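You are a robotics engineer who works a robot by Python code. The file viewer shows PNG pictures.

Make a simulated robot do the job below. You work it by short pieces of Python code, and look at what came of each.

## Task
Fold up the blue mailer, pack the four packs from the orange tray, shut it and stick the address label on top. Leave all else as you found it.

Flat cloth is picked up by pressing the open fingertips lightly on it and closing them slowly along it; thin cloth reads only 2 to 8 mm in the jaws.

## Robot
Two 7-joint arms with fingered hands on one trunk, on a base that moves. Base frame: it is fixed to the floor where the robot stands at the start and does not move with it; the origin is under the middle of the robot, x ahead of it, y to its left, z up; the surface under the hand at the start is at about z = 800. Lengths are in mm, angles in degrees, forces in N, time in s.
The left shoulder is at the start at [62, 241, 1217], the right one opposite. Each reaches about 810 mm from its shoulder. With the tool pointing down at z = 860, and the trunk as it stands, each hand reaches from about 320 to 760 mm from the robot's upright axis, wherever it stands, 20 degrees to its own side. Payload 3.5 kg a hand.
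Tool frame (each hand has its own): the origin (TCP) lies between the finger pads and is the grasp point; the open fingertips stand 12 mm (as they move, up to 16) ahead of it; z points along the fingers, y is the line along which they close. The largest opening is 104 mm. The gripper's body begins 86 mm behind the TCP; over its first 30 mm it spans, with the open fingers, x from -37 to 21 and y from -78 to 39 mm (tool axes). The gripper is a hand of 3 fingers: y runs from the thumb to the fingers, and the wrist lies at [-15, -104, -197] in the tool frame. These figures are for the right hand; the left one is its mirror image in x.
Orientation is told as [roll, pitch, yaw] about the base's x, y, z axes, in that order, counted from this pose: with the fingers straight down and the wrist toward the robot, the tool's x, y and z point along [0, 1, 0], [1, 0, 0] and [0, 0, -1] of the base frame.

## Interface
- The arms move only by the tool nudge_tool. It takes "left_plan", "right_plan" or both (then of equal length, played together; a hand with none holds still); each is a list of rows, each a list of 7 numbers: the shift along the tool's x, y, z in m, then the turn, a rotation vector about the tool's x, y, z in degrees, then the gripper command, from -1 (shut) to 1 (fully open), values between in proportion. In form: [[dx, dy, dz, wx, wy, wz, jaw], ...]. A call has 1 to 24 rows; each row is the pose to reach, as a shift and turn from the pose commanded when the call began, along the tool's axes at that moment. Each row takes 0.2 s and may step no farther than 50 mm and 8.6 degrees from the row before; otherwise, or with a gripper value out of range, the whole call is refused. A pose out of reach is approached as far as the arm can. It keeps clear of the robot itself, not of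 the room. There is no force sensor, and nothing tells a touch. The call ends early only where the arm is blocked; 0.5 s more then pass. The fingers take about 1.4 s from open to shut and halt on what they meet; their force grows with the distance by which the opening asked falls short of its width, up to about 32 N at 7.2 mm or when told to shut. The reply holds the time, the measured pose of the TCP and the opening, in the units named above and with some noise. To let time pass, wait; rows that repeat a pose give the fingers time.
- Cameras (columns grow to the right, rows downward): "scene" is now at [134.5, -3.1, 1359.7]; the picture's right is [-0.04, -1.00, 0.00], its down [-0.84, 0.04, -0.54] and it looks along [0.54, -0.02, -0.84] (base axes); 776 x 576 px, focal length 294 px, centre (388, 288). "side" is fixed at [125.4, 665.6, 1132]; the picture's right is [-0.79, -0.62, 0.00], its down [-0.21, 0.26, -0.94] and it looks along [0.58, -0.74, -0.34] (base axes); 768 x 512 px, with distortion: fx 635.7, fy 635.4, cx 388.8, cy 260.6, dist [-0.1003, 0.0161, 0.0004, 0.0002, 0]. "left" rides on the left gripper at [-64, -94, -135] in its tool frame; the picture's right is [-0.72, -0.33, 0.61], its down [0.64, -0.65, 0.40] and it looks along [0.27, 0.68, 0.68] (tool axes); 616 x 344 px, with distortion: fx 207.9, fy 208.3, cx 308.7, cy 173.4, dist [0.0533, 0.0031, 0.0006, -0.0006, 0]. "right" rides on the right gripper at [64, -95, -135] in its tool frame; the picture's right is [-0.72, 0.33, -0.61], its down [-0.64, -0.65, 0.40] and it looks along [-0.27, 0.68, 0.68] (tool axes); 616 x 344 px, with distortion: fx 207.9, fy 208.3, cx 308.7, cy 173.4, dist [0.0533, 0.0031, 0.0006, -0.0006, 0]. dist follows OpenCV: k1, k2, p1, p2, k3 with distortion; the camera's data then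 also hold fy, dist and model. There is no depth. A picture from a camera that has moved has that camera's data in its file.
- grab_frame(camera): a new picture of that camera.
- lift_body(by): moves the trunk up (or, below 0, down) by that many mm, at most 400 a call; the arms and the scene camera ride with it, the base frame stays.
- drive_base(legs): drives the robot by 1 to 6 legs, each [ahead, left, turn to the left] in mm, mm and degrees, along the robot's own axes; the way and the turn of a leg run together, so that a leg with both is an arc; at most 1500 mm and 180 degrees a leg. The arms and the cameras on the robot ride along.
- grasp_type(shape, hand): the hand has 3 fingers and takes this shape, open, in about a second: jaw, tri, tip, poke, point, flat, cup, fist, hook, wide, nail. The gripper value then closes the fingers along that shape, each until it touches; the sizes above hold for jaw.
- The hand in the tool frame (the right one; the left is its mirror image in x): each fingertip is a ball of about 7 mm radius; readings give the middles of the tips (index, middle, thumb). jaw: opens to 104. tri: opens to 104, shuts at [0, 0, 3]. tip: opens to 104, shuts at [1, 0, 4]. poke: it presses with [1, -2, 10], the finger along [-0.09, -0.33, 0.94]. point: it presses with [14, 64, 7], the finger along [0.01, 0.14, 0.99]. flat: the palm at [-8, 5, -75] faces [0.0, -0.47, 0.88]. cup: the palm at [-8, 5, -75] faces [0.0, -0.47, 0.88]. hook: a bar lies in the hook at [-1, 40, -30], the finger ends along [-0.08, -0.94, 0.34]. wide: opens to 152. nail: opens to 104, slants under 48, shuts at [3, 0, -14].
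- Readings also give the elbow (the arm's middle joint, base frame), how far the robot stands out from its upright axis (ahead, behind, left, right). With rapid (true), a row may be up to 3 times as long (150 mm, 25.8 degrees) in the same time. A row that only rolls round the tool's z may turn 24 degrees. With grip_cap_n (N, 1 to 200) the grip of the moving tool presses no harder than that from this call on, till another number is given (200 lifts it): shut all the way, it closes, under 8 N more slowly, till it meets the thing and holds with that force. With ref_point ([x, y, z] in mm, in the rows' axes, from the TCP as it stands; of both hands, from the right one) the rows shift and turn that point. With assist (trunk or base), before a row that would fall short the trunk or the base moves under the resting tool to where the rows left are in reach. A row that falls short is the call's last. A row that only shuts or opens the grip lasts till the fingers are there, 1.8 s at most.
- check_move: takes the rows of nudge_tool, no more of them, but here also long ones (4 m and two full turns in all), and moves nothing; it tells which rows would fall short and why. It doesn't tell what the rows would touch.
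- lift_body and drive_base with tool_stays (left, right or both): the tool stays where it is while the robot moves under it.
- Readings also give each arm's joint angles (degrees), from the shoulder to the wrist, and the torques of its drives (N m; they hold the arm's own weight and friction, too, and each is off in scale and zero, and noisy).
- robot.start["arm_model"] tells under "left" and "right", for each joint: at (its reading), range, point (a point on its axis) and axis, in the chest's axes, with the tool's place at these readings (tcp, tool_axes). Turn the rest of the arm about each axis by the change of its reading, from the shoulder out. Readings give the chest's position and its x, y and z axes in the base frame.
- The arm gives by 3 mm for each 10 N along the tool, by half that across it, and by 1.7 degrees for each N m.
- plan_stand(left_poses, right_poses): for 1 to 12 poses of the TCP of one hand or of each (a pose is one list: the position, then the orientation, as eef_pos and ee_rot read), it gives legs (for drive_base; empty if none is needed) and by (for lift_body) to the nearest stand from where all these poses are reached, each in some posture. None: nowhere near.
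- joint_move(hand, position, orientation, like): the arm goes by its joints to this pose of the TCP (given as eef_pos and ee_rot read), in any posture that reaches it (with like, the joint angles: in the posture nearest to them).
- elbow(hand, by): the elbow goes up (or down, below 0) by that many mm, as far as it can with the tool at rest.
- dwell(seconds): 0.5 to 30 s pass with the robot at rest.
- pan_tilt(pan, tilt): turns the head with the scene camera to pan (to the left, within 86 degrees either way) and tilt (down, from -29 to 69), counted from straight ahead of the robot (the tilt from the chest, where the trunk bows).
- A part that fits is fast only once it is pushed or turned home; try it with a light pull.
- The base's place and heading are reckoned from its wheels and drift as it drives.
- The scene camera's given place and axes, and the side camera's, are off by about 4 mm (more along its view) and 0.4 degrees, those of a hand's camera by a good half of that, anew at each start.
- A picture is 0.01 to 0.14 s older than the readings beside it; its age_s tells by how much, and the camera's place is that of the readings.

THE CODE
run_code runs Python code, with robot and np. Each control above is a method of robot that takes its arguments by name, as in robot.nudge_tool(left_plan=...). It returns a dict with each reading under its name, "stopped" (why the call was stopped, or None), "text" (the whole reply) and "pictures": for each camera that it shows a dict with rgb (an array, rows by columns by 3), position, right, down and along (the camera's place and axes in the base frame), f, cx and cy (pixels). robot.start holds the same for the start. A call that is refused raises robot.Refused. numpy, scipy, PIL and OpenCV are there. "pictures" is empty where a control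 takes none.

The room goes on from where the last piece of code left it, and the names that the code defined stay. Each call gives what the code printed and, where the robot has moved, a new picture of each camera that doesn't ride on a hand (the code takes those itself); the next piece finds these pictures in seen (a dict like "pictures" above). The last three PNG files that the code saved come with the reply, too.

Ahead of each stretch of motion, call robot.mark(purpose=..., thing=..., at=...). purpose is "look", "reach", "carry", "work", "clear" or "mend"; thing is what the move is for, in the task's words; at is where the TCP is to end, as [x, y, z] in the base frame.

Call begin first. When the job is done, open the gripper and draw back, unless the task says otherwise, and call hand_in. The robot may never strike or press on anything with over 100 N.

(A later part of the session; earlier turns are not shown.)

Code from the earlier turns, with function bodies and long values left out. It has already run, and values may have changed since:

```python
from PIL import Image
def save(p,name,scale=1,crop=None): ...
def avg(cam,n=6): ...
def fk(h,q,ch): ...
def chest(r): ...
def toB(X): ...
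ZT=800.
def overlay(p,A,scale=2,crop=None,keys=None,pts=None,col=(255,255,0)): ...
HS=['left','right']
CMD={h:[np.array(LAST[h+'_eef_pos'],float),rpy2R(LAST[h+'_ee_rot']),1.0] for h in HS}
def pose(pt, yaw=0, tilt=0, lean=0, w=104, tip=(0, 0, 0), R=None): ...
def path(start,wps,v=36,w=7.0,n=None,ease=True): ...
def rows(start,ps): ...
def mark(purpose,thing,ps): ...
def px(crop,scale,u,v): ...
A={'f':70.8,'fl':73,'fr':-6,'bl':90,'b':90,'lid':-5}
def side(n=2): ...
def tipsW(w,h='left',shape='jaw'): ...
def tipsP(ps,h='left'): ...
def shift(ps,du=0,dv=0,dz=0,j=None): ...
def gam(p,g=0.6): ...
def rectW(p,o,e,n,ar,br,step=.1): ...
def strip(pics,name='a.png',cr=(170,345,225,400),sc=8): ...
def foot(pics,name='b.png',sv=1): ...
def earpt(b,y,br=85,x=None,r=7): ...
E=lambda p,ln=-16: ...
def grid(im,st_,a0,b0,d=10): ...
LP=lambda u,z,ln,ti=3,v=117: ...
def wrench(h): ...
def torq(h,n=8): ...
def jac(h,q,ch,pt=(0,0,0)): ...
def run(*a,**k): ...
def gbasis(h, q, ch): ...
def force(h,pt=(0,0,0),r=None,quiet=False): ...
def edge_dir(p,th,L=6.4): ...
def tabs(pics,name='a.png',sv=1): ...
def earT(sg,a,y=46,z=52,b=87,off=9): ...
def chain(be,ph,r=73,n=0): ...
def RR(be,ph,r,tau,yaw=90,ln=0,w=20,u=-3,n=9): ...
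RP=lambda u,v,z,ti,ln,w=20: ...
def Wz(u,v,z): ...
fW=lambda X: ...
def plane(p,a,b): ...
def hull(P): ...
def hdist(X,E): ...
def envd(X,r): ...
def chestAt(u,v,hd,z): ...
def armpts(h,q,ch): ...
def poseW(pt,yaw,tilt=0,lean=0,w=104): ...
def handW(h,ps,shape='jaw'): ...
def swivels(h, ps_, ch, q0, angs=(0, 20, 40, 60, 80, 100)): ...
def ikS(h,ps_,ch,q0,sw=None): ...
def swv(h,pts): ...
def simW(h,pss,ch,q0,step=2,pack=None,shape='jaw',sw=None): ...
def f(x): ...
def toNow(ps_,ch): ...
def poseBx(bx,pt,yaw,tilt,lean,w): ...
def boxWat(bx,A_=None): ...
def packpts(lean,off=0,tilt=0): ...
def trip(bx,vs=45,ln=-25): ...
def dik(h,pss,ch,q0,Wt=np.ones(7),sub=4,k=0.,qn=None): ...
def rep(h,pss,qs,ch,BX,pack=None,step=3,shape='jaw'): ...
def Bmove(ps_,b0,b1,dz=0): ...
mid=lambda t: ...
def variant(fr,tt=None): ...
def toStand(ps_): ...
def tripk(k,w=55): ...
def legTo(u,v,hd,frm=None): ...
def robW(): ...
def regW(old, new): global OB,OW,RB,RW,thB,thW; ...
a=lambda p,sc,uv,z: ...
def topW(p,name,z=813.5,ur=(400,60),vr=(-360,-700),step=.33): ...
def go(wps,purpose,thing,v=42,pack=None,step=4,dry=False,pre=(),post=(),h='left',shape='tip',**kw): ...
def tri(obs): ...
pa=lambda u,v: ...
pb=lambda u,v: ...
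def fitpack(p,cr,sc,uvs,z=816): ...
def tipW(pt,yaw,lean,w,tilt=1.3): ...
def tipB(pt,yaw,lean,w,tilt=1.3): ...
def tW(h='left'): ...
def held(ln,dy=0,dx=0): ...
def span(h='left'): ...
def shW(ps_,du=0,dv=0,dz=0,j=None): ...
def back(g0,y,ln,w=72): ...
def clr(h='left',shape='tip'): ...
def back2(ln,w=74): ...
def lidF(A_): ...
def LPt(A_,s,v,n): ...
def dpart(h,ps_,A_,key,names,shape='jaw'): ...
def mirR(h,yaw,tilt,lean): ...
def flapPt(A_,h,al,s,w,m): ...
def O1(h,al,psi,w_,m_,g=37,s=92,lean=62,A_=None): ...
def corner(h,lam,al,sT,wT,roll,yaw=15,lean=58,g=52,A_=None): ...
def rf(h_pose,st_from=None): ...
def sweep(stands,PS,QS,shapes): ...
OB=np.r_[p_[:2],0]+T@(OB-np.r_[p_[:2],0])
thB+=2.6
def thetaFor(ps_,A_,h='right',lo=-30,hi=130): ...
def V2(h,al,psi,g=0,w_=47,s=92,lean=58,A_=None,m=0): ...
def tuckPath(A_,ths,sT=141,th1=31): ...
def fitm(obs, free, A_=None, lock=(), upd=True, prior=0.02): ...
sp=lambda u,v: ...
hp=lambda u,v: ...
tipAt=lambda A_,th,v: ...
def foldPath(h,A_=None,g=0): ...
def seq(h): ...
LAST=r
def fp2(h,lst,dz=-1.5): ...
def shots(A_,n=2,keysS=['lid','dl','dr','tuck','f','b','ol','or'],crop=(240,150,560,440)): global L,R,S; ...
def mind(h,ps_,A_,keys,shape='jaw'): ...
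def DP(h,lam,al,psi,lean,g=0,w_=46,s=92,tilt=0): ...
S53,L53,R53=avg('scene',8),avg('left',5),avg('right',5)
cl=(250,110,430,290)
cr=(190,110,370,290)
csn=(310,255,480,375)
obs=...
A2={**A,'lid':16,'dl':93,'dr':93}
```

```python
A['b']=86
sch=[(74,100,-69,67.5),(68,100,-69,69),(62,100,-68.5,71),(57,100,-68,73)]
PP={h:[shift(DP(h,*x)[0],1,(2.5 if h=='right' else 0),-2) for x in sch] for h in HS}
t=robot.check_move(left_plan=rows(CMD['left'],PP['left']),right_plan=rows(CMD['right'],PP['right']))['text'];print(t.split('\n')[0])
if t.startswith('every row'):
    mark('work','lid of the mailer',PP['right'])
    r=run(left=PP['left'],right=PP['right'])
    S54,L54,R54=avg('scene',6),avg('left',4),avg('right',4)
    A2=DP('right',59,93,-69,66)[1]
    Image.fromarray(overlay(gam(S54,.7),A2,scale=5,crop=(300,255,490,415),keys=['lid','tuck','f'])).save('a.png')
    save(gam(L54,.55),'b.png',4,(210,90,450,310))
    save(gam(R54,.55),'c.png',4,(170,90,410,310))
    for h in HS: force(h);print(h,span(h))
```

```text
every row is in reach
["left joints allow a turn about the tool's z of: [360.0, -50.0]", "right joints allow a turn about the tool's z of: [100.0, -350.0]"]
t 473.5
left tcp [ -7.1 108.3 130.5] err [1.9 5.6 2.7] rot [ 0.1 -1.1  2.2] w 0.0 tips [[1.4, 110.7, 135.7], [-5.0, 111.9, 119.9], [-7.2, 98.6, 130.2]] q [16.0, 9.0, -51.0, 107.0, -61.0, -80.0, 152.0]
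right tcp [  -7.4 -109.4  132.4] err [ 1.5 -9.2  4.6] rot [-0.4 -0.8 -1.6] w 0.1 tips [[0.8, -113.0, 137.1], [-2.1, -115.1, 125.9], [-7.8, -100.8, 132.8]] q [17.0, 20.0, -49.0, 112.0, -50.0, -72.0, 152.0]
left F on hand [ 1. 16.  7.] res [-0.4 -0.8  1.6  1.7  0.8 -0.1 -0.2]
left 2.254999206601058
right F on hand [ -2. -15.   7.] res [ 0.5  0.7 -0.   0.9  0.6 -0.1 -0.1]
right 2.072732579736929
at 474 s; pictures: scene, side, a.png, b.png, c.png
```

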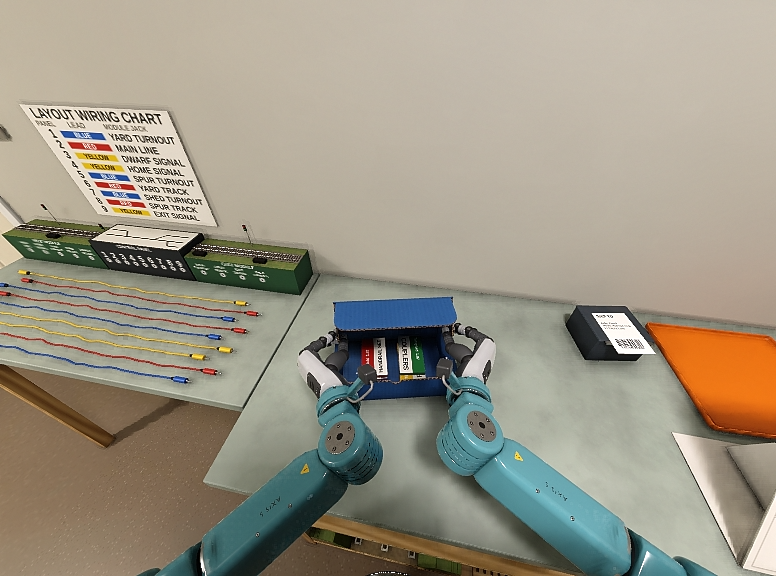

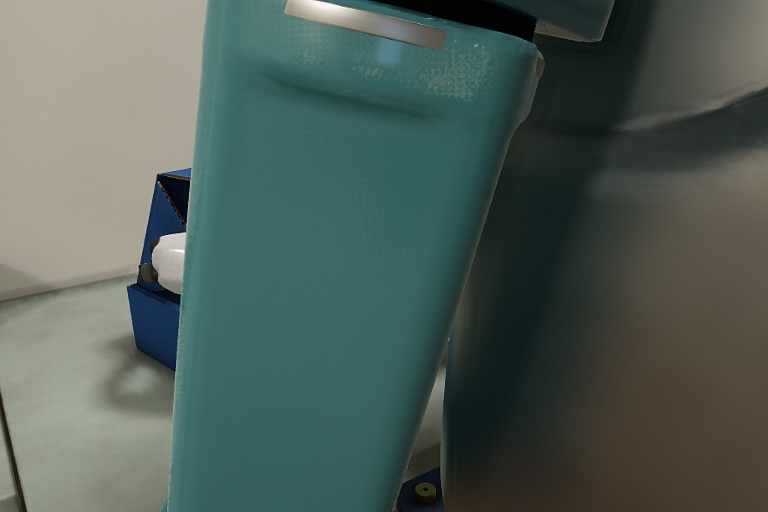

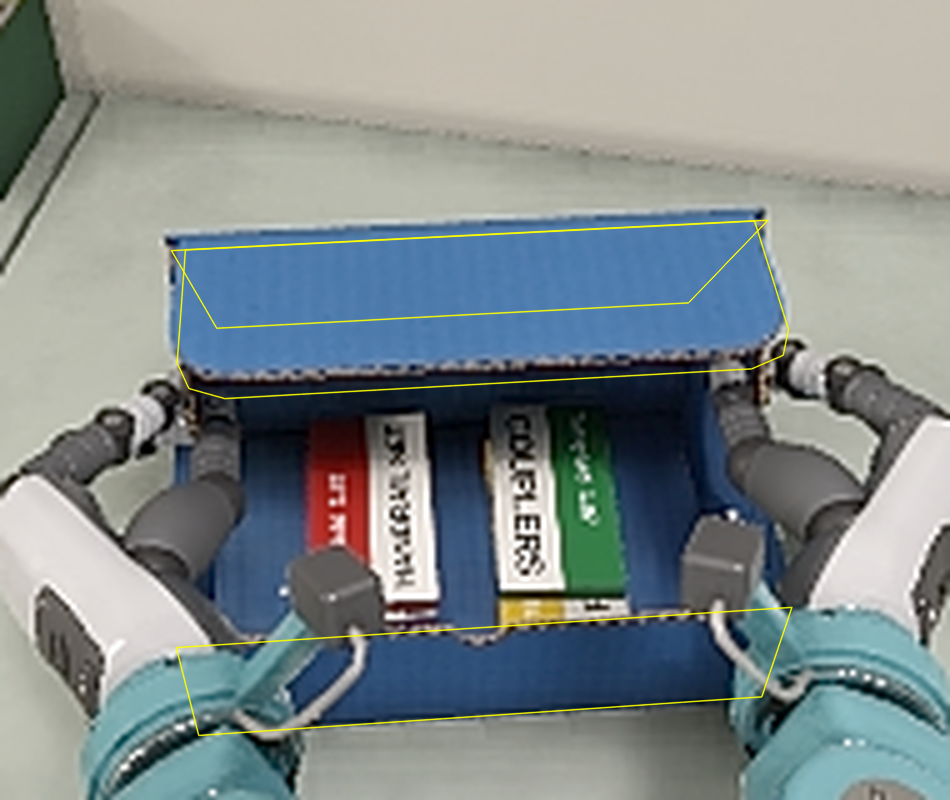

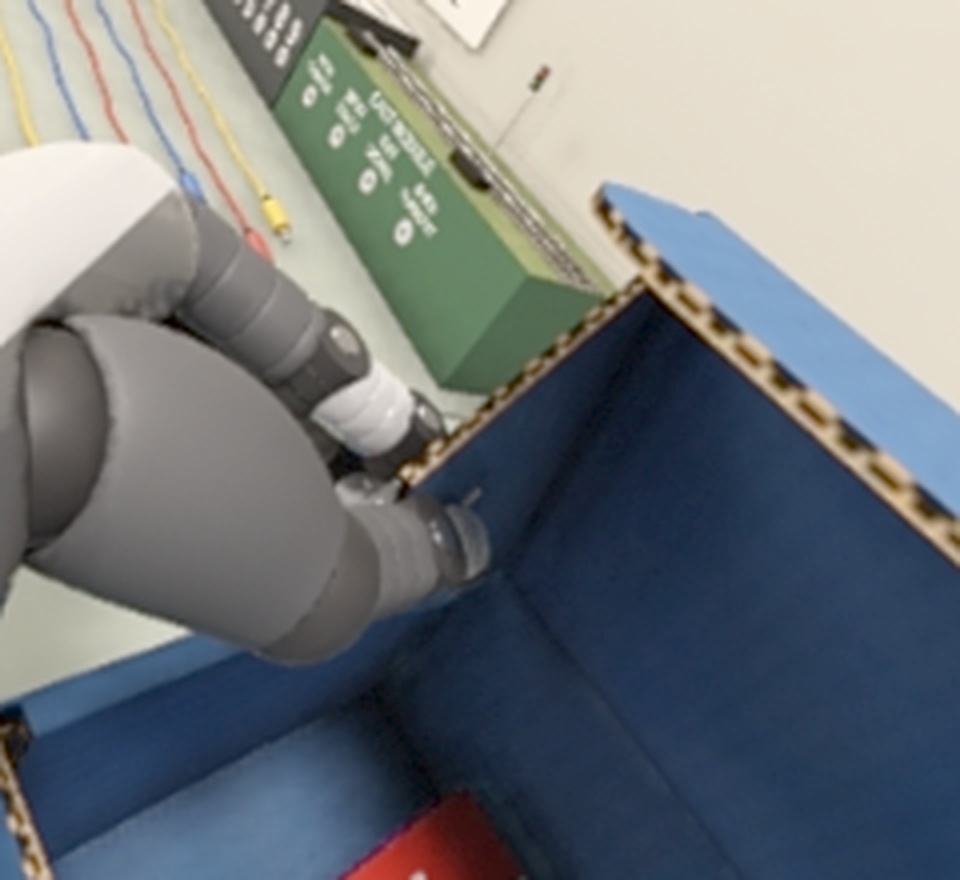

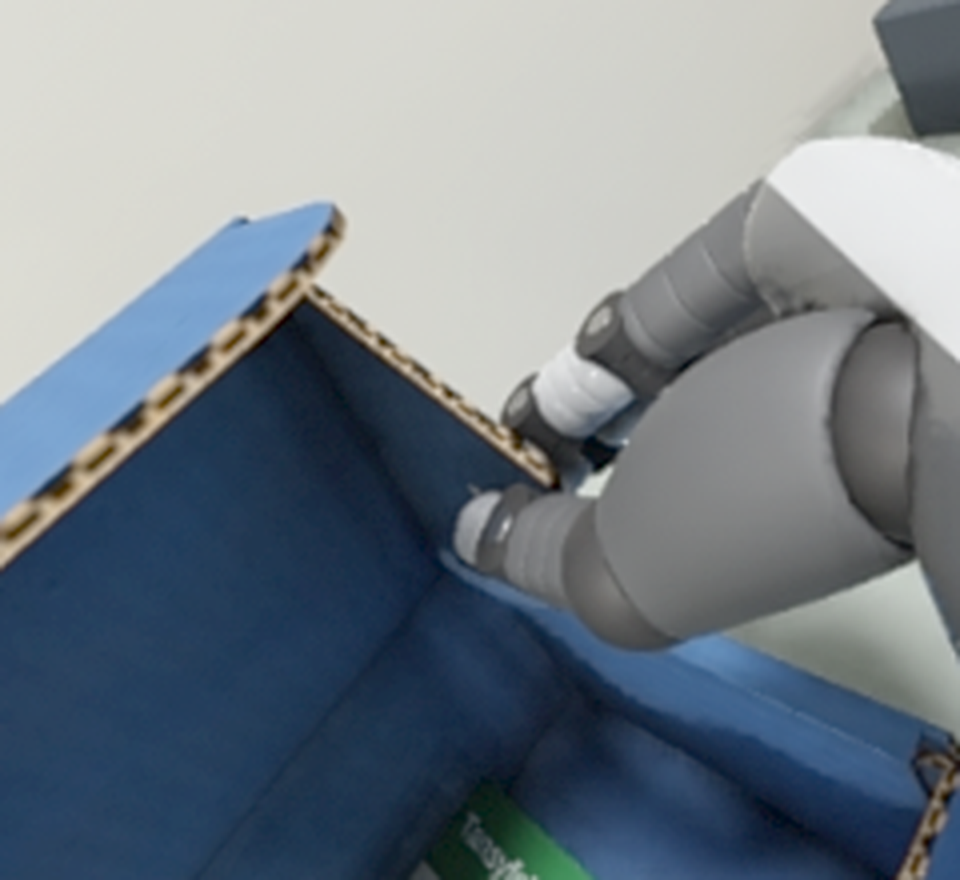

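```python
cl=(210,90,450,310);cr=(170,90,410,310);csn=(300,255,490,415)
obs=[(L54,px(cl,4,403,478),'dl',6),(L54,px(cl,4,710,214),'lid',2),(L54,px(cl,4,372,688),(74.5,112,3)),(L54,px(cl,4,508,570),'lid',3),
     (R54,px(cr,4,556,478),'dr',6),(R54,px(cr,4,240,220),'lid',1),(R54,px(cr,4,445,568),'lid',0),(R54,px(cr,4,585,695),(74.5,-112,3)),
     (S54,px(csn,5,167,240),'lid',2),(S54,px(csn,5,765,213),'lid',1),(S54,px(csn,5,487,625),(-78,0,76.5))]
A2={**A,'lid':33,'dl':93,'dr':93}
x=fitm(obs,['b','lid','dl','dr'],A_=A2,upd=False,prior=.1)
A2.update(dict(zip(['b','lid','dl','dr'],x[3:])))
Image.fromarray(overlay(gam(L54,.55),A2,scale=4,crop=cl,keys=['lid','dl','il'])).save('b.png')
Image.fromarray(overlay(gam(R54,.55),A2,scale=4,crop=cr,keys=['lid','dr','ir'])).save('c.png')
SD=side(4);save(gam(SD,.7),'a.png',5,(100,150,260,380))
```

```text
[0.  0.  0.2] {'b': 86.1, 'lid': 33.1, 'dl': 93.3, 'dr': 91.8} res [0.8, -0.6, -0.6, -0.4, -0.7, 0.4, -1.0, -2.3, 0.1, 0.1, 3.7, 1.2, 1.4, -0.8, -0.5, -0.6, 0.8, -0.2, 0.2, -1.1, 0.1, -0.2]
at 474 s; pictures: b.png, c.png, a.png
```

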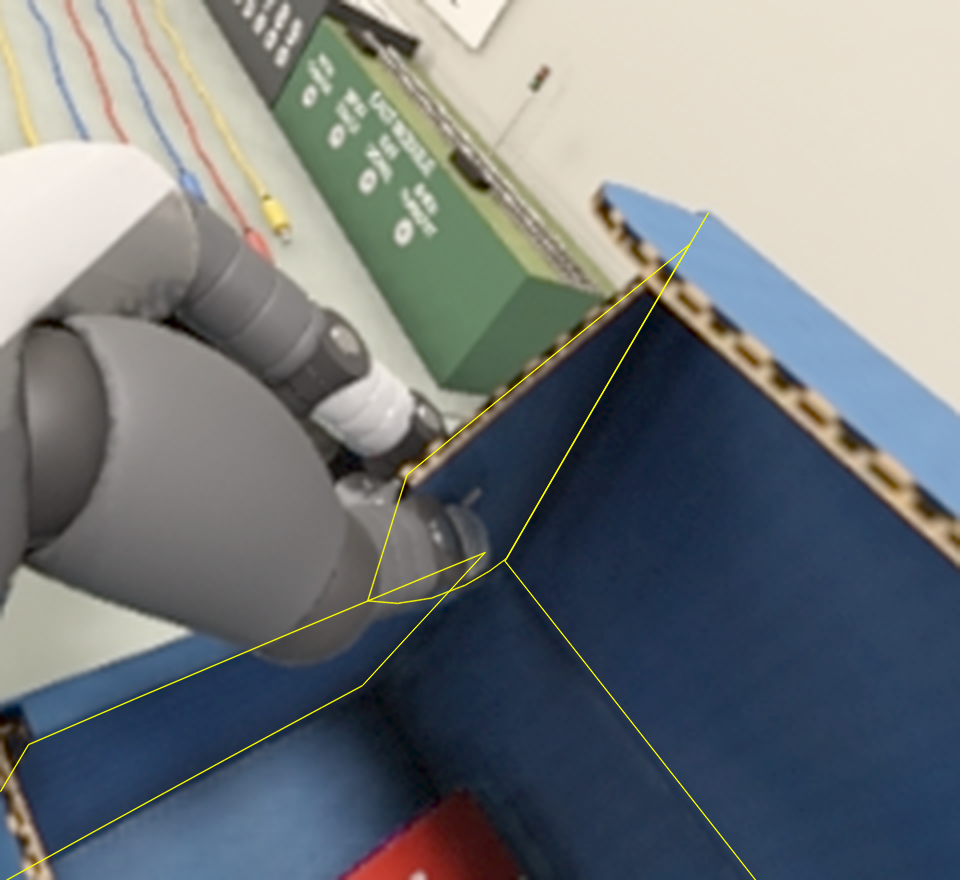

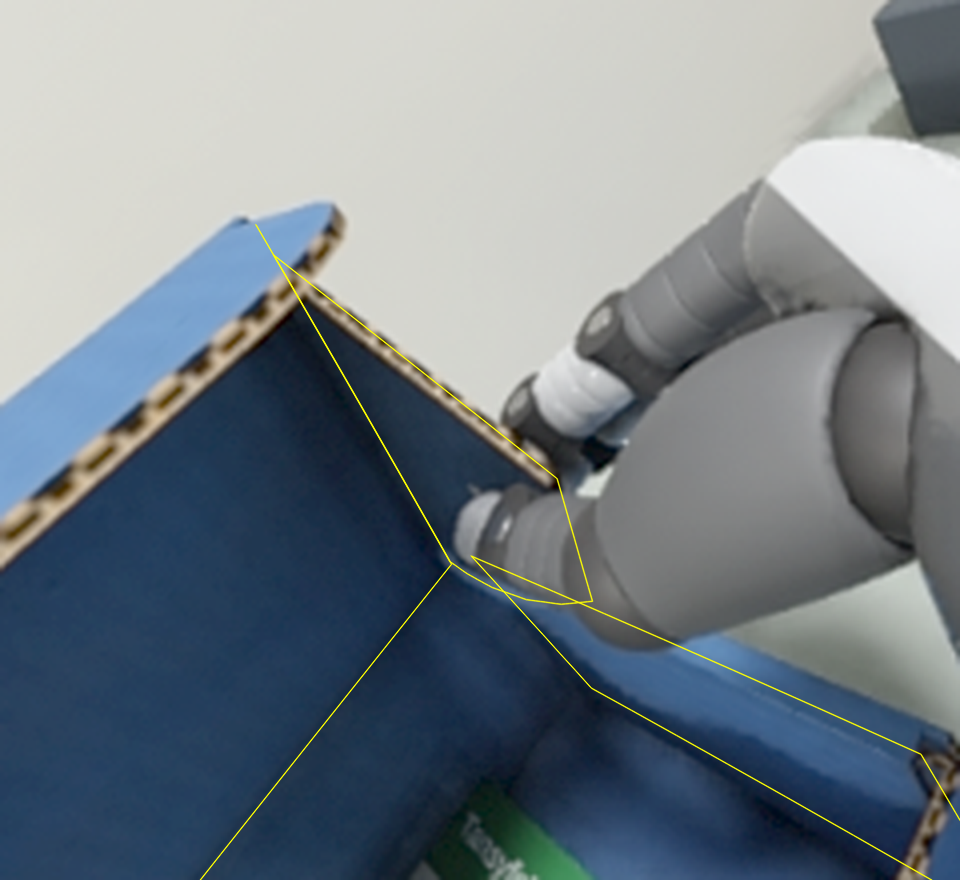

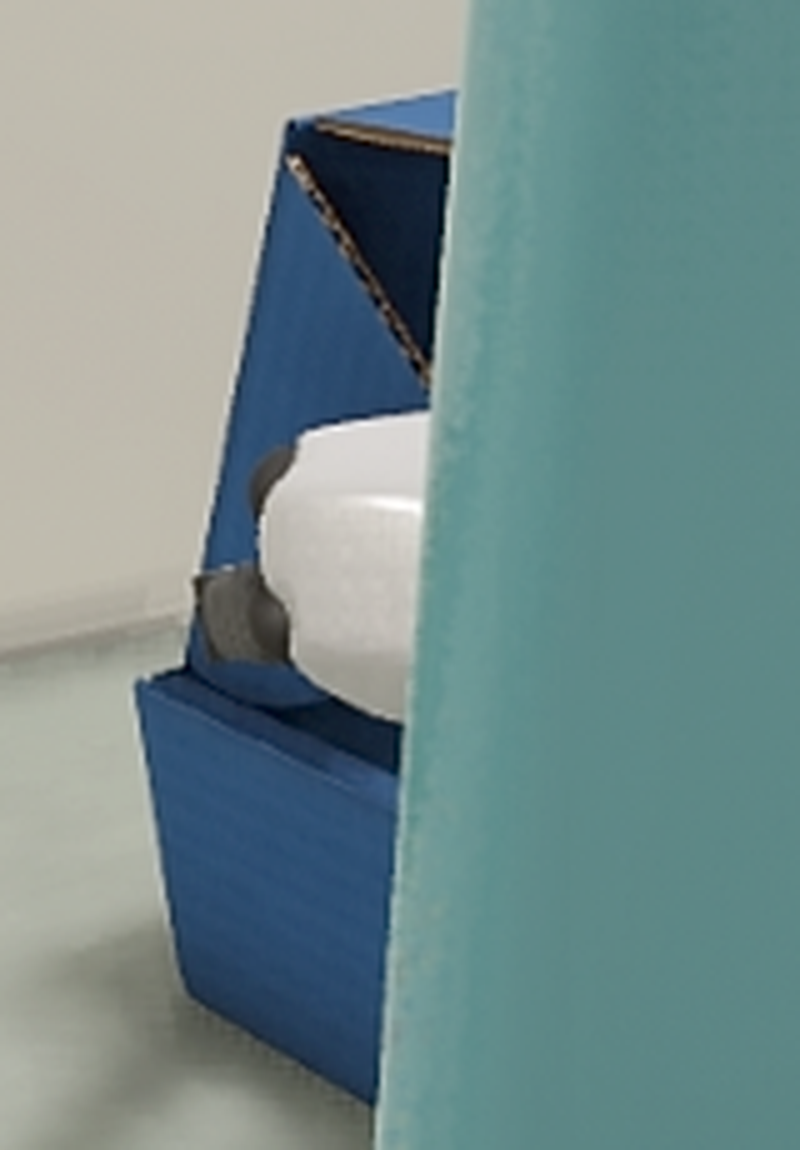

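```python
sch=[(53,100,-68,74.5),(48,100,-67.5,76),(43,99.5,-67,77.5),(39.5,99,-67,78.5)]
PP={h:[shift(DP(h,*x)[0],1,(2.5 if h=='right' else 0),-1.5) for x in sch] for h in HS}
t=robot.check_move(left_plan=rows(CMD['left'],PP['left']),right_plan=rows(CMD['right'],PP['right']))['text'];print(t.split('\n')[0])
if t.startswith('every row'):
    mark('work','lid of the mailer',PP['right'])
    r=run(left=PP['left'],right=PP['right'])
    S55,L55,R55=avg('scene',6),avg('left',4),avg('right',4)
    A2=DP('right',43,93,-69,66)[1]
    SD=side(3);save(gam(SD,.7),'a.png',4,(100,150,260,380))
    save(gam(L55,.55),'b.png',4,(210,90,450,310))
    save(gam(R55,.55),'c.png',4,(170,90,410,310))
    for h in HS: force(h);print(h,span(h))
```

```text
every row is in reach
["left joints allow a turn about the tool's z of: [360.0, -70.0]", "right joints allow a turn about the tool's z of: [110.0, -280.0]"]
t 475.0
left tcp [-20.7 108.8 101.7] err [0.1 5.2 2.7] rot [-0.1 -1.   2.2] w 0.0 tips [[-12.9, 111.9, 108.1], [-16.1, 114.4, 90.7], [-21.1, 100.3, 101.1]] q [14.0, 11.0, -54.0, 101.0, -68.0, -77.0, 166.0]
right tcp [ -19.9 -110.2  103.2] err [ 0.9 -9.1  4.2] rot [-0.4 -1.1 -1.5] w 0.1 tips [[-12.2, -114.8, 107.8], [-14.8, -114.9, 90.2], [-20.5, -101.6, 103.8]] q [14.0, 21.0, -51.0, 106.0, -61.0, -65.0, 165.0]
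left F on hand [-1. 16.  4.] res [-0.6 -1.1  1.4  1.2  0.6 -0.1 -0.1]
left 2.373877913099875
right F on hand [ -6. -13.   9.] res [ 0.3  1.  -0.1  0.9  0.5  0.1 -0.1]
right 2.517802595861891
at 475 s; pictures: scene, side, a.png, b.png, c.png
```

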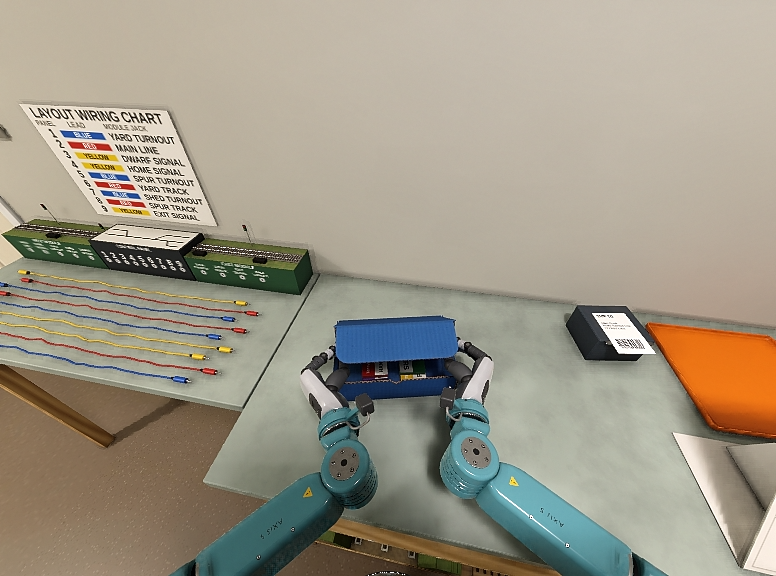

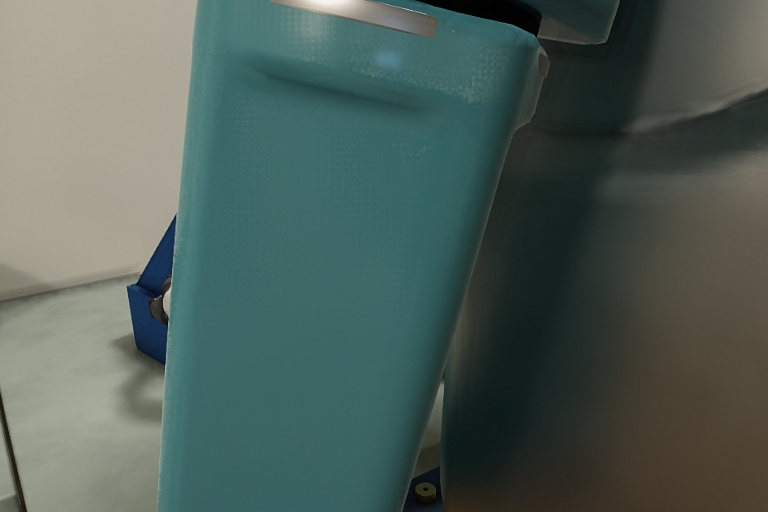

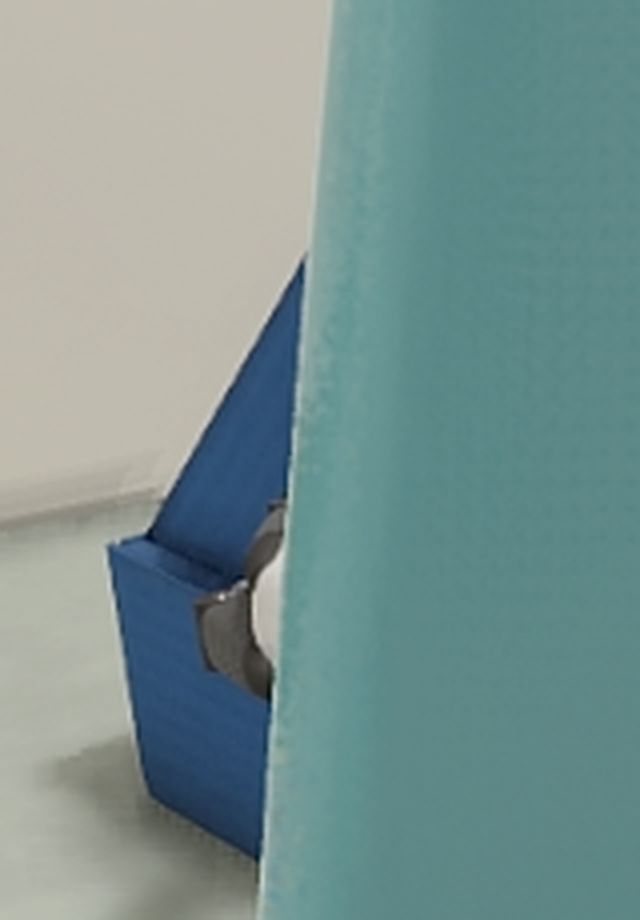

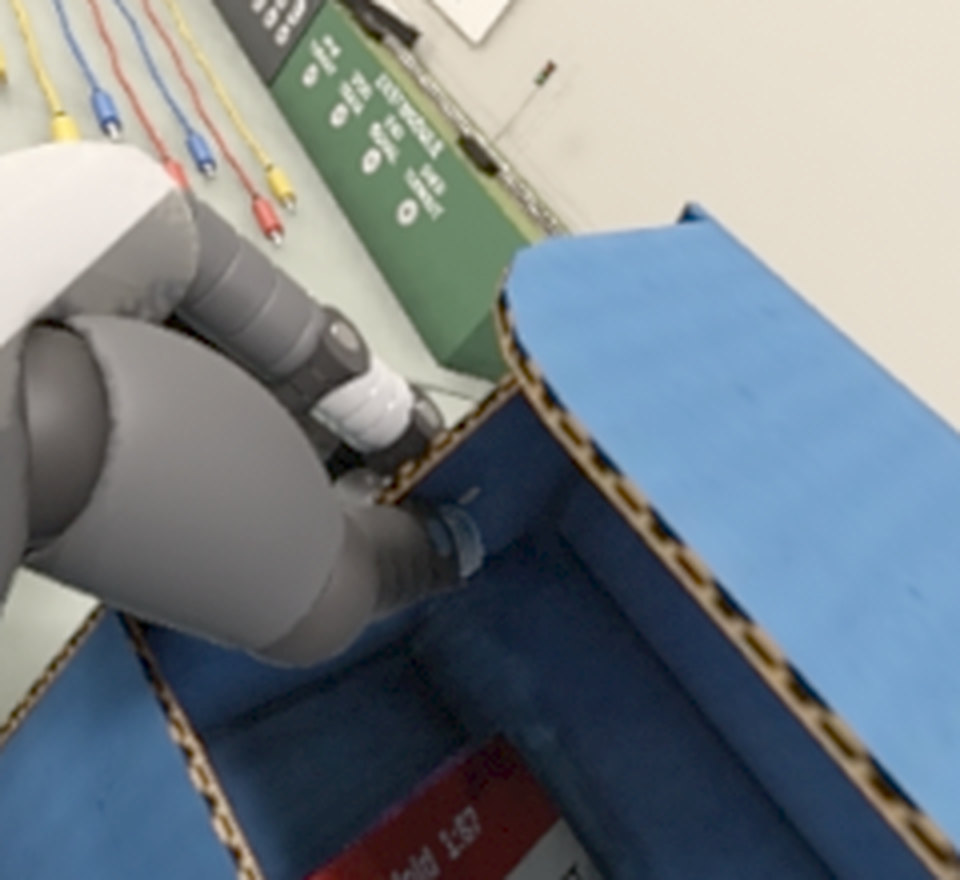

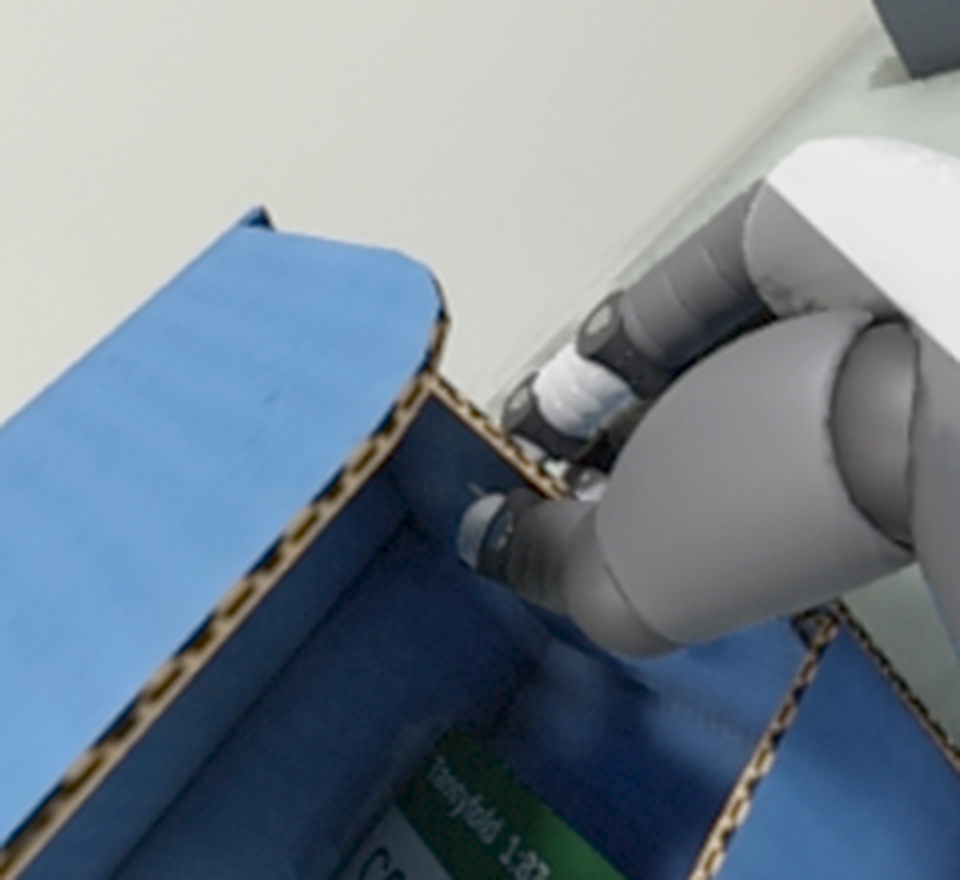

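```python
cl=(210,90,450,310);cr=(170,90,410,310);csn=(300,280,490,420)
obs=[(L55,px(cl,4,385,492),'dl',6),(L55,px(cl,4,693,208),'lid',2),(L55,px(cl,4,415,645),(74.5,112,3)),(L55,px(cl,4,558,518),'lid',3),(L55,px(cl,4,110,608),'f',2),
     (R55,px(cr,4,568,492),'dr',6),(R55,px(cr,4,260,210),'lid',1),(R55,px(cr,4,408,520),'lid',0),(R55,px(cr,4,540,660),(74.5,-112,3)),(R55,px(cr,4,838,605),'f',1)]
A2={**A,'lid':51,'dl':93,'dr':93}
x=fitm(obs,['b','lid','dl','dr','f'],A_=A2,upd=False,prior=.1)
A2.update(dict(zip(['b','lid','dl','dr','f'],x[3:])))
Image.fromarray(overlay(gam(S55,.7),A2,scale=5,crop=csn,keys=['lid','tuck','f'])).save('a.png')
Image.fromarray(overlay(gam(L55,.55),A2,scale=2,keys=['lid','dl','il','f','tuck'])).save('b.png')
Image.fromarray(overlay(gam(R55,.55),A2,scale=2,keys=['lid','dr','ir','f','tuck'])).save('c.png')
```

```text
[12.4 -0.9  0.1] {'b': 92.0, 'lid': 43.7, 'dl': 92.2, 'dr': 92.3, 'f': 80.7} res [0.0, -0.0, 0.7, 0.0, -1.0, -3.4, -2.0, -2.6, -0.1, -0.4, -0.1, -0.1, 1.3, -0.0, -0.4, -3.5, 0.9, -7.5, -0.0, 0.3]
at 475 s; pictures: a.png, b.png, c.png
```

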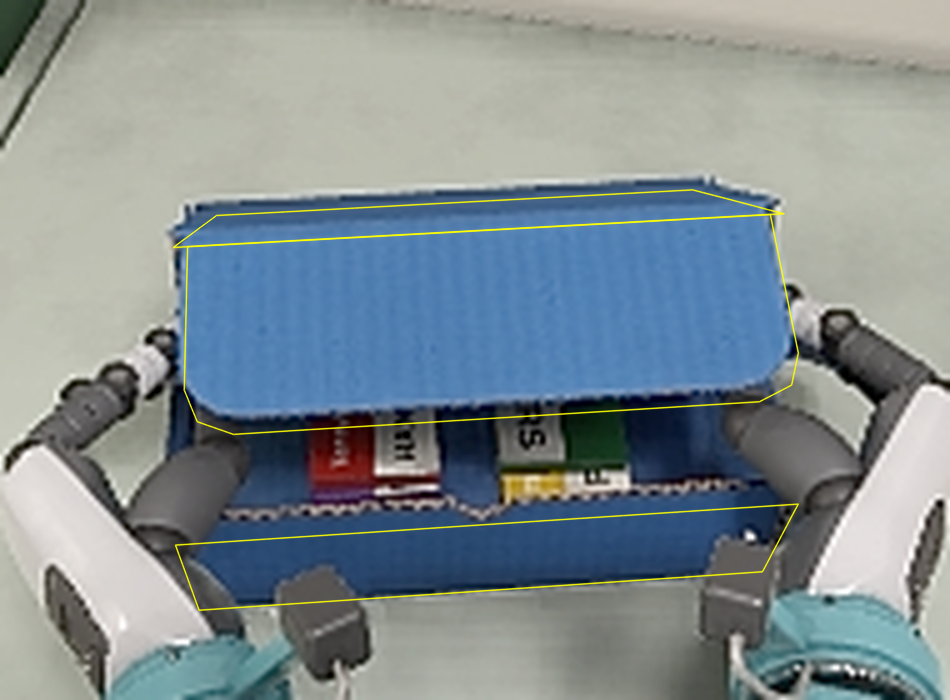

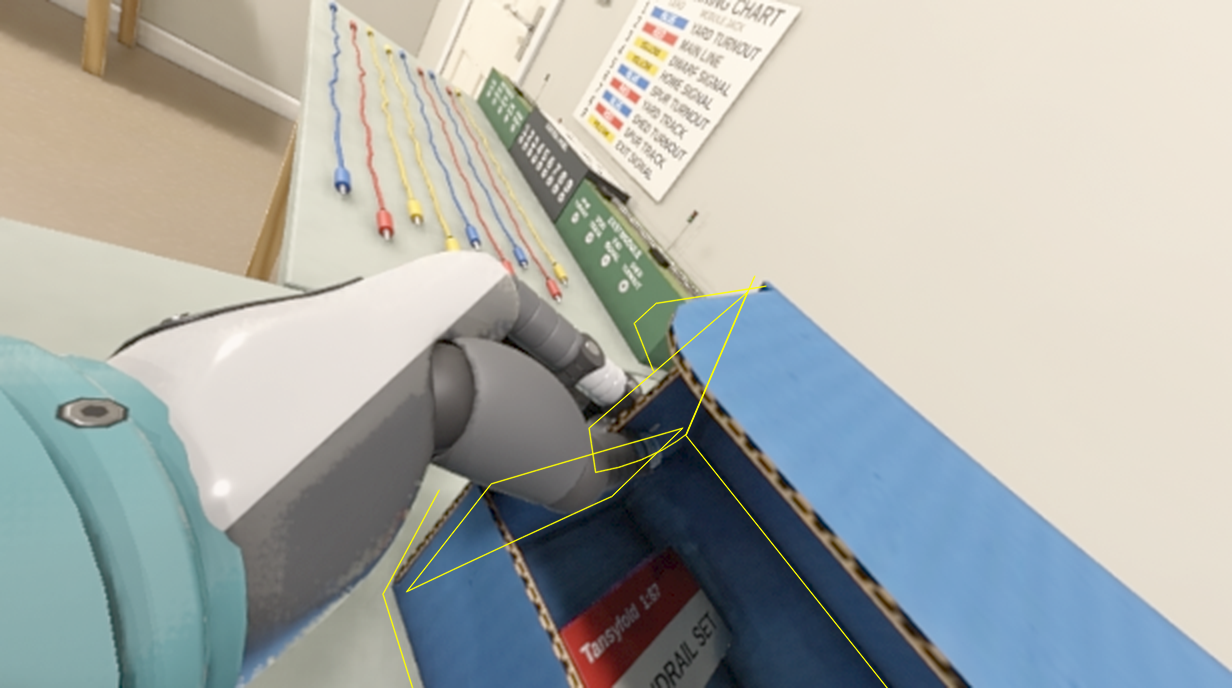

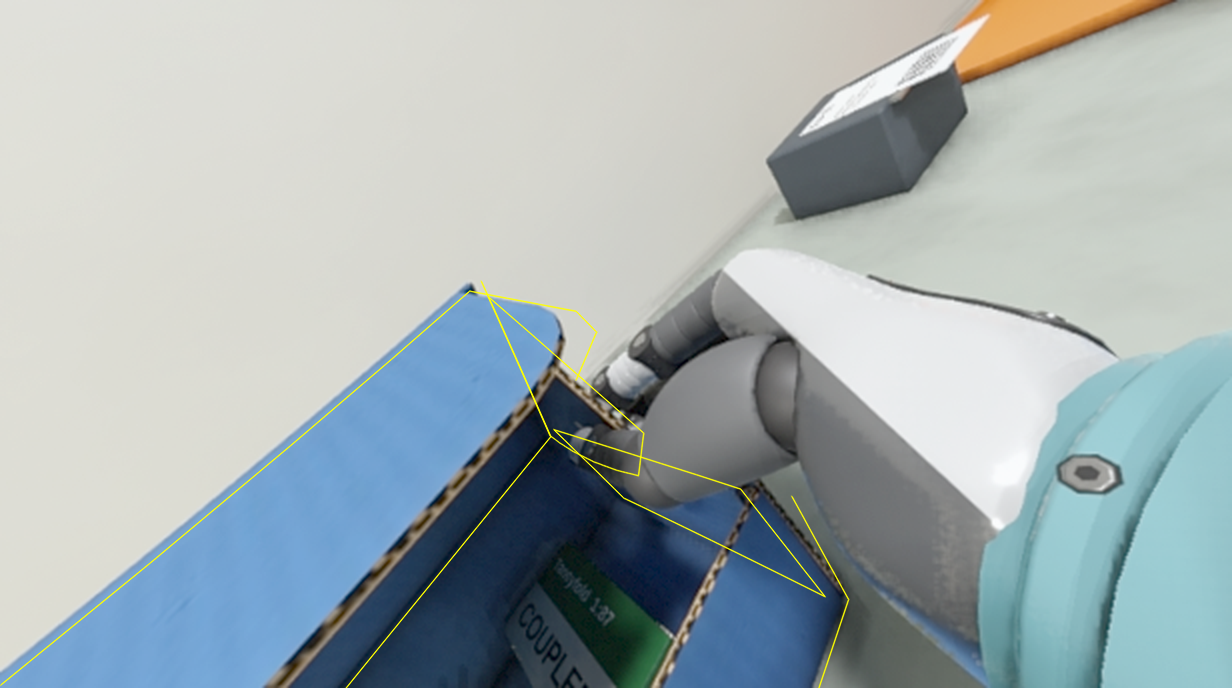

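```python
obs=[(L55,px(cl,4,385,492),'dl',6),(L55,px(cl,4,693,210),'lid',2),(L55,px(cl,4,558,518),'lid',3),(L55,px(cl,4,108,606),(-77,120,78)),
     (R55,px(cr,4,568,492),'dr',6),(R55,px(cr,4,260,212),'lid',1),(R55,px(cr,4,408,520),'lid',0),(R55,px(cr,4,838,603),(-77,-120,78)),
     (S55,px(csn,5,172,234),'lid',2),(S55,px(csn,5,776,204),'lid',1),(S55,px(csn,5,187,208),(76.5,121,78)),(S55,px(csn,5,712,181),(76.5,-121,78)),(S55,px(csn,5,485,499),(-78,0,76.5)),
     (L55,(396/2,583/2),(-77,120,0)),(R55,(845/2,598/2),(-77,-120,0))]
A2={**A,'lid':51,'dl':93,'dr':93}
x=fitm(obs,['b','lid','dl','dr'],A_=A2,upd=True,prior=.15)
A.update(A2);print(A,OB,thB)
Image.fromarray(overlay(gam(S55,.7),A2,scale=5,crop=csn,keys=['lid','tuck','f','ol','or'])).save('a.png')
Image.fromarray(overlay(gam(L55,.55),A2,scale=2,keys=['lid','dl','il','f','tuck'])).save('b.png')
Image.fromarray(overlay(gam(R55,.55),A2,scale=2,keys=['lid','dr','ir','f','tuck'])).save('c.png')
```

```text
[ 1.8  0.2 -0.5] {'b': 84.3, 'lid': 51.2, 'dl': 93.5, 'dr': 91.2} res [0.4, -0.4, -0.5, -1.6, -2.2, -2.7, 1.8, -7.6, 0.9, 0.6, 0.4, 0.5, 0.1, -3.0, -0.9, -1.3, 0.5, -2.8, -0.1, -2.6, 1.0, -0.6, 0.9, -0.2, 0.1, -0.8, -6.5, 1.6, 2.8, -0.0]
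B [668.6 221.3   0. ] -1.85
{'f': 87.5, 'fl': 90, 'fr': 88, 'bl': 90, 'b': 84.3, 'lid': 51.2, 'br': 88, 'dr': 91.2, 'dl': 93.5, 'ol': 90, 'il': 180, 'or': 90, 'ir': 180, 'tuck': 61} [668.56665351 221.30236468   0.        ] -1.8456855592337433
at 475 s; pictures: a.png, b.png, c.png
```

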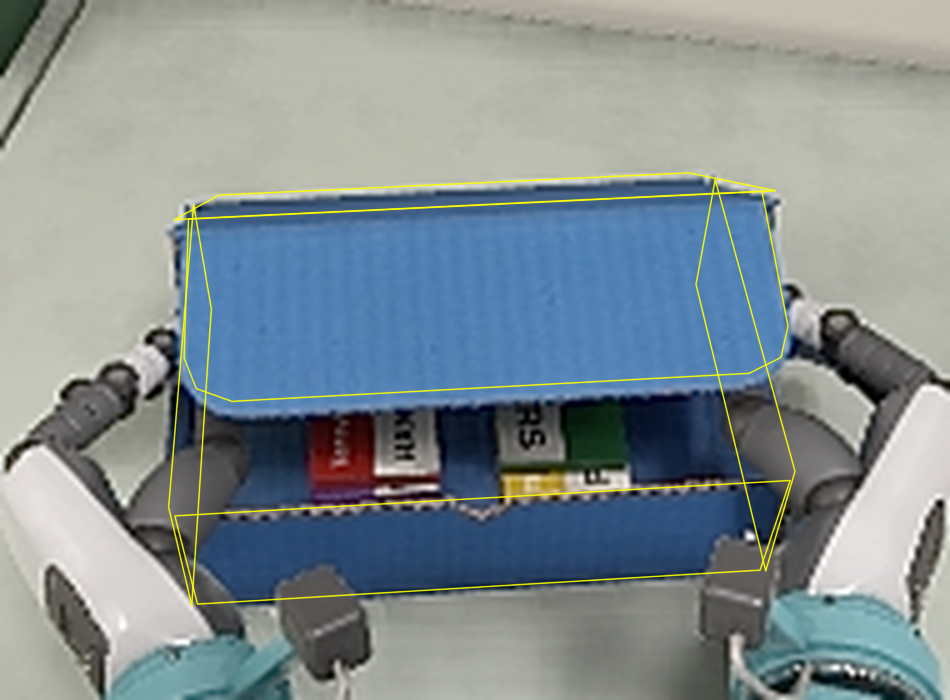

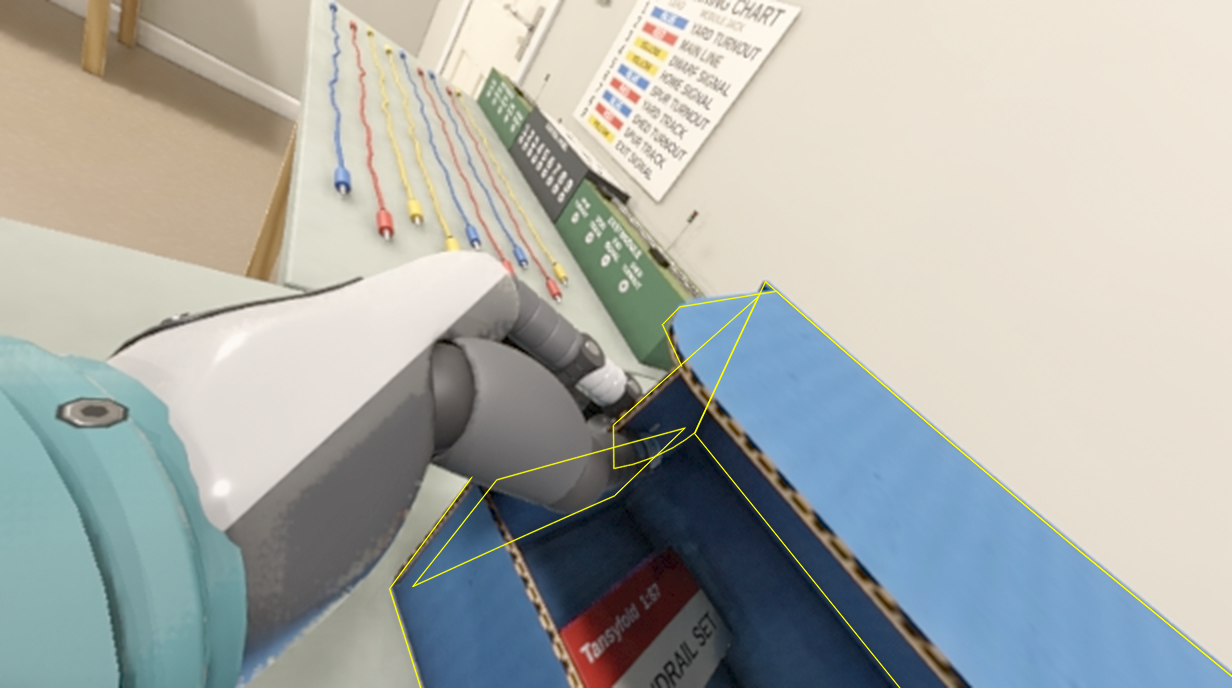

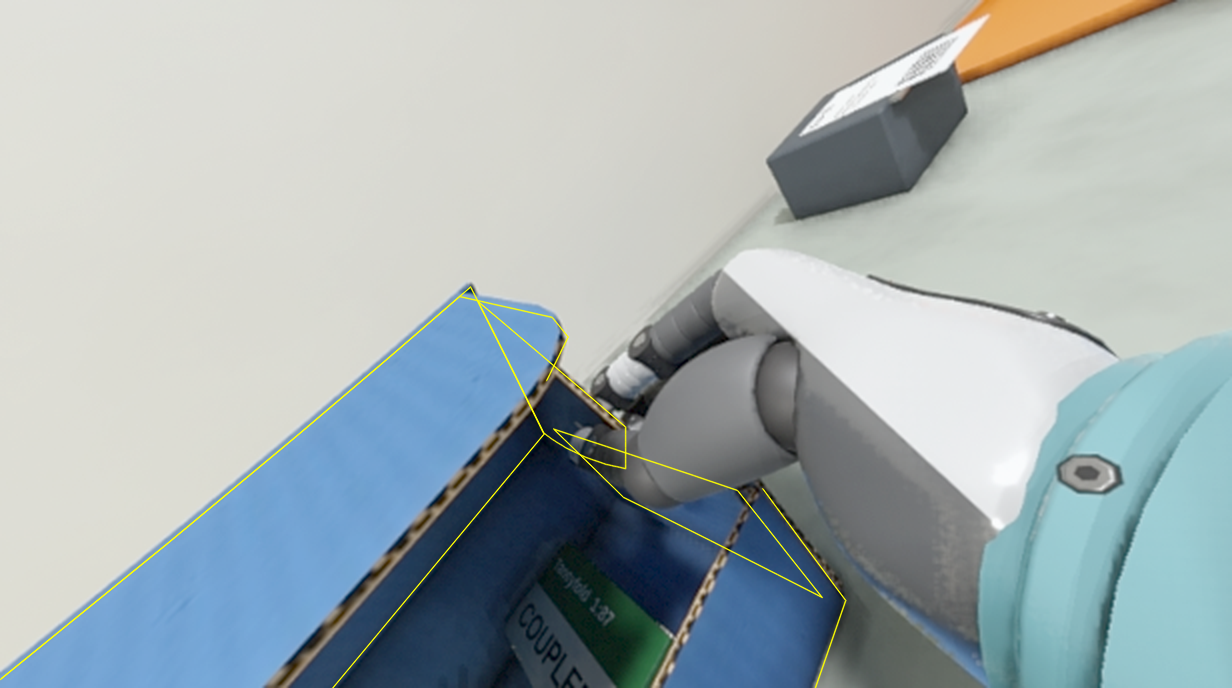

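```python
A['b']=86.5;A['lid']=180-43.5-86.5
def two(h,T,F,zhint,which=1,shape='jaw'):
    # pose putting thumb tip centre at T and fingertip (0 index,1 middle,2 their mean) at F; tool z as near zhint as it can
    T=np.array(T,float);F=np.array(F,float);d=np.linalg.norm(F-T)
    def ft(g):
        t=tipsW(g,h,shape);return t[2],((t[0]+t[1])/2 if which==2 else t[which])
    gs=np.linspace(0,104,53);g=float(np.interp(d,[np.linalg.norm(ft(x)[1]-ft(x)[0]) for x in gs],gs))
    t,f=ft(g)
    def fr(y,z):
        y=y/np.linalg.norm(y);z=z-y*(z@y);z/=np.linalg.norm(z);return np.c_[np.cross(y,z),y,z]
    R=fr(F-T,np.array(zhint,float))@fr(f-t,np.array([0,0,1.])).T
    return pose(T,w=g,R=R,tip=t)
def Bh(p): return np.array(p)-[0,0,0]
c=chest(LAST);qL=LAST['left_joint angles']
def backU(A_,z): return 76+(z-1.5)/np.tan(np.radians(A_['b']))+1.5
for sT in [80]:
  for vT,vF in [(55,45),(70,40),(85,40)]:
    for el in [15,30,45]:
        T=LPt(A,sT,vT,-9.3);F=[backU(A,58)+8,vF,58]
        n=np.array([-.78,0,-.62]);zh=np.cos(np.radians(el))*np.array([0,-1,0])+np.sin(np.radians(el))*n
        ps_=two('left',T,F,zh)
        P_=path(CMD['left'],[ps_]);q=dik('left',P_,c,qL,sub=1)[-1];Pq,_,pts=fk('left',q,c)
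        print(sT,vT,vF,el,'g',round((ps_[2]+1)*52),'n',len(P_),q.round(),'e',np.linalg.norm(Pq-ps_[0]).round(),'wr',(toB(ps_[0]+ps_[1]@[15,-104,-197])-[0,0,ZT]).round(),tipsP(ps_,'left').round().tolist(),mind('left',ps_,A,['lid','b','ol','tuck']))
```

```text
80 55 45 15 g 86 n 14 [ 69.  28. -87.  57. 142. -38.  41.] e 0.0 wr [ 34. 257. 184.] [[101.0, 41.0, 70.0], [89.0, 45.0, 58.0], [29.0, 55.0, 138.0]] lid:thumbtip -1, b:middletip -0, ol:palm 4, tuck:thumbtip 60
80 55 45 30 g 86 n 15 [ 68.  18. -67.  42. 114. -60.  43.] e 0.0 wr [ 73. 242. 215.] [[99.0, 37.0, 70.0], [89.0, 45.0, 58.0], [29.0, 55.0, 138.0]] lid:thumbtip -1, b:middletip -0, ol:palm 20, tuck:thumbtip 60
80 55 45 45 g 86 n 16 [ 78.  -1. -62.  16. 103. -77.  23.] e 58.0 wr [107. 215. 244.] [[97.0, 33.0, 68.0], [89.0, 45.0, 58.0], [29.0, 55.0, 138.0]] lid:thumbtip -1, b:middletip -0, ol:palm 39, tuck:thumbtip 60
80 70 40 15 g 90 n 15 [  82.   11. -145.   32.   46.   62.  170.] e 15.0 wr [ 60. 274. 153.] [[100.0, 36.0, 71.0], [89.0, 40.0, 58.0], [29.0, 70.0, 138.0]] lid:thumbtip -1, b:middletip -0, ol:palm 8, tuck:thumbtip 60
80 70 40 30 g 90 n 16 [  72.   -8. -101.   16.  162.  -91.   10.] e 216.0 wr [ 98. 258. 187.] [[98.0, 32.0, 71.0], [89.0, 40.0, 58.0], [29.0, 70.0, 138.0]] lid:thumbtip -1, b:middletip -0, ol:palm 23, tuck:thumbtip 60
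80 70 40 45 g 90 n 17 [ 80.  23. -57.  66. 134. -81.  64.] e 301.0 wr [129. 231. 221.] [[95.0, 29.0, 70.0], [89.0, 40.0, 58.0], [29.0, 70.0, 138.0]] lid:thumbtip -1, b:middletip -0, ol:palm 41, tuck:thumbtip 60
80 85 40 15 g 95 n 16 [ 168.  145. -121.  142.   53.  -96.   35.] e 506.0 wr [ 79. 284. 132.] [[100.0, 37.0, 71.0], [89.0, 40.0, 58.0], [29.0, 85.0, 138.0]] lid:thumbtip -1, b:middletip -0, ol:palm 14, tuck:thumbtip 60
80 85 40 30 g 95 n 17 [ 131.   45. -145.  118.   49.   12.  149.] e 229.0 wr [117. 268. 170.] [[97.0, 33.0, 72.0], [89.0, 40.0, 58.0], [29.0, 85.0, 138.0]] lid:thumbtip -1, b:middletip -0, ol:palm 28, tuck:thumbtip 60
80 85 40 45 g 95 n 18 [  27.  -21. -145.   16.    1. -113. -170.] e 275.0 wr [145. 240. 206.] [[94.0, 29.0, 71.0], [89.0, 40.0, 58.0], [29.0, 85.0, 138.0]] lid:thumbtip -1, b:middletip -0, ol:palm 44, tuck:thumbtip 60
at 475 s; pictures: none, as the robot has not moved
```

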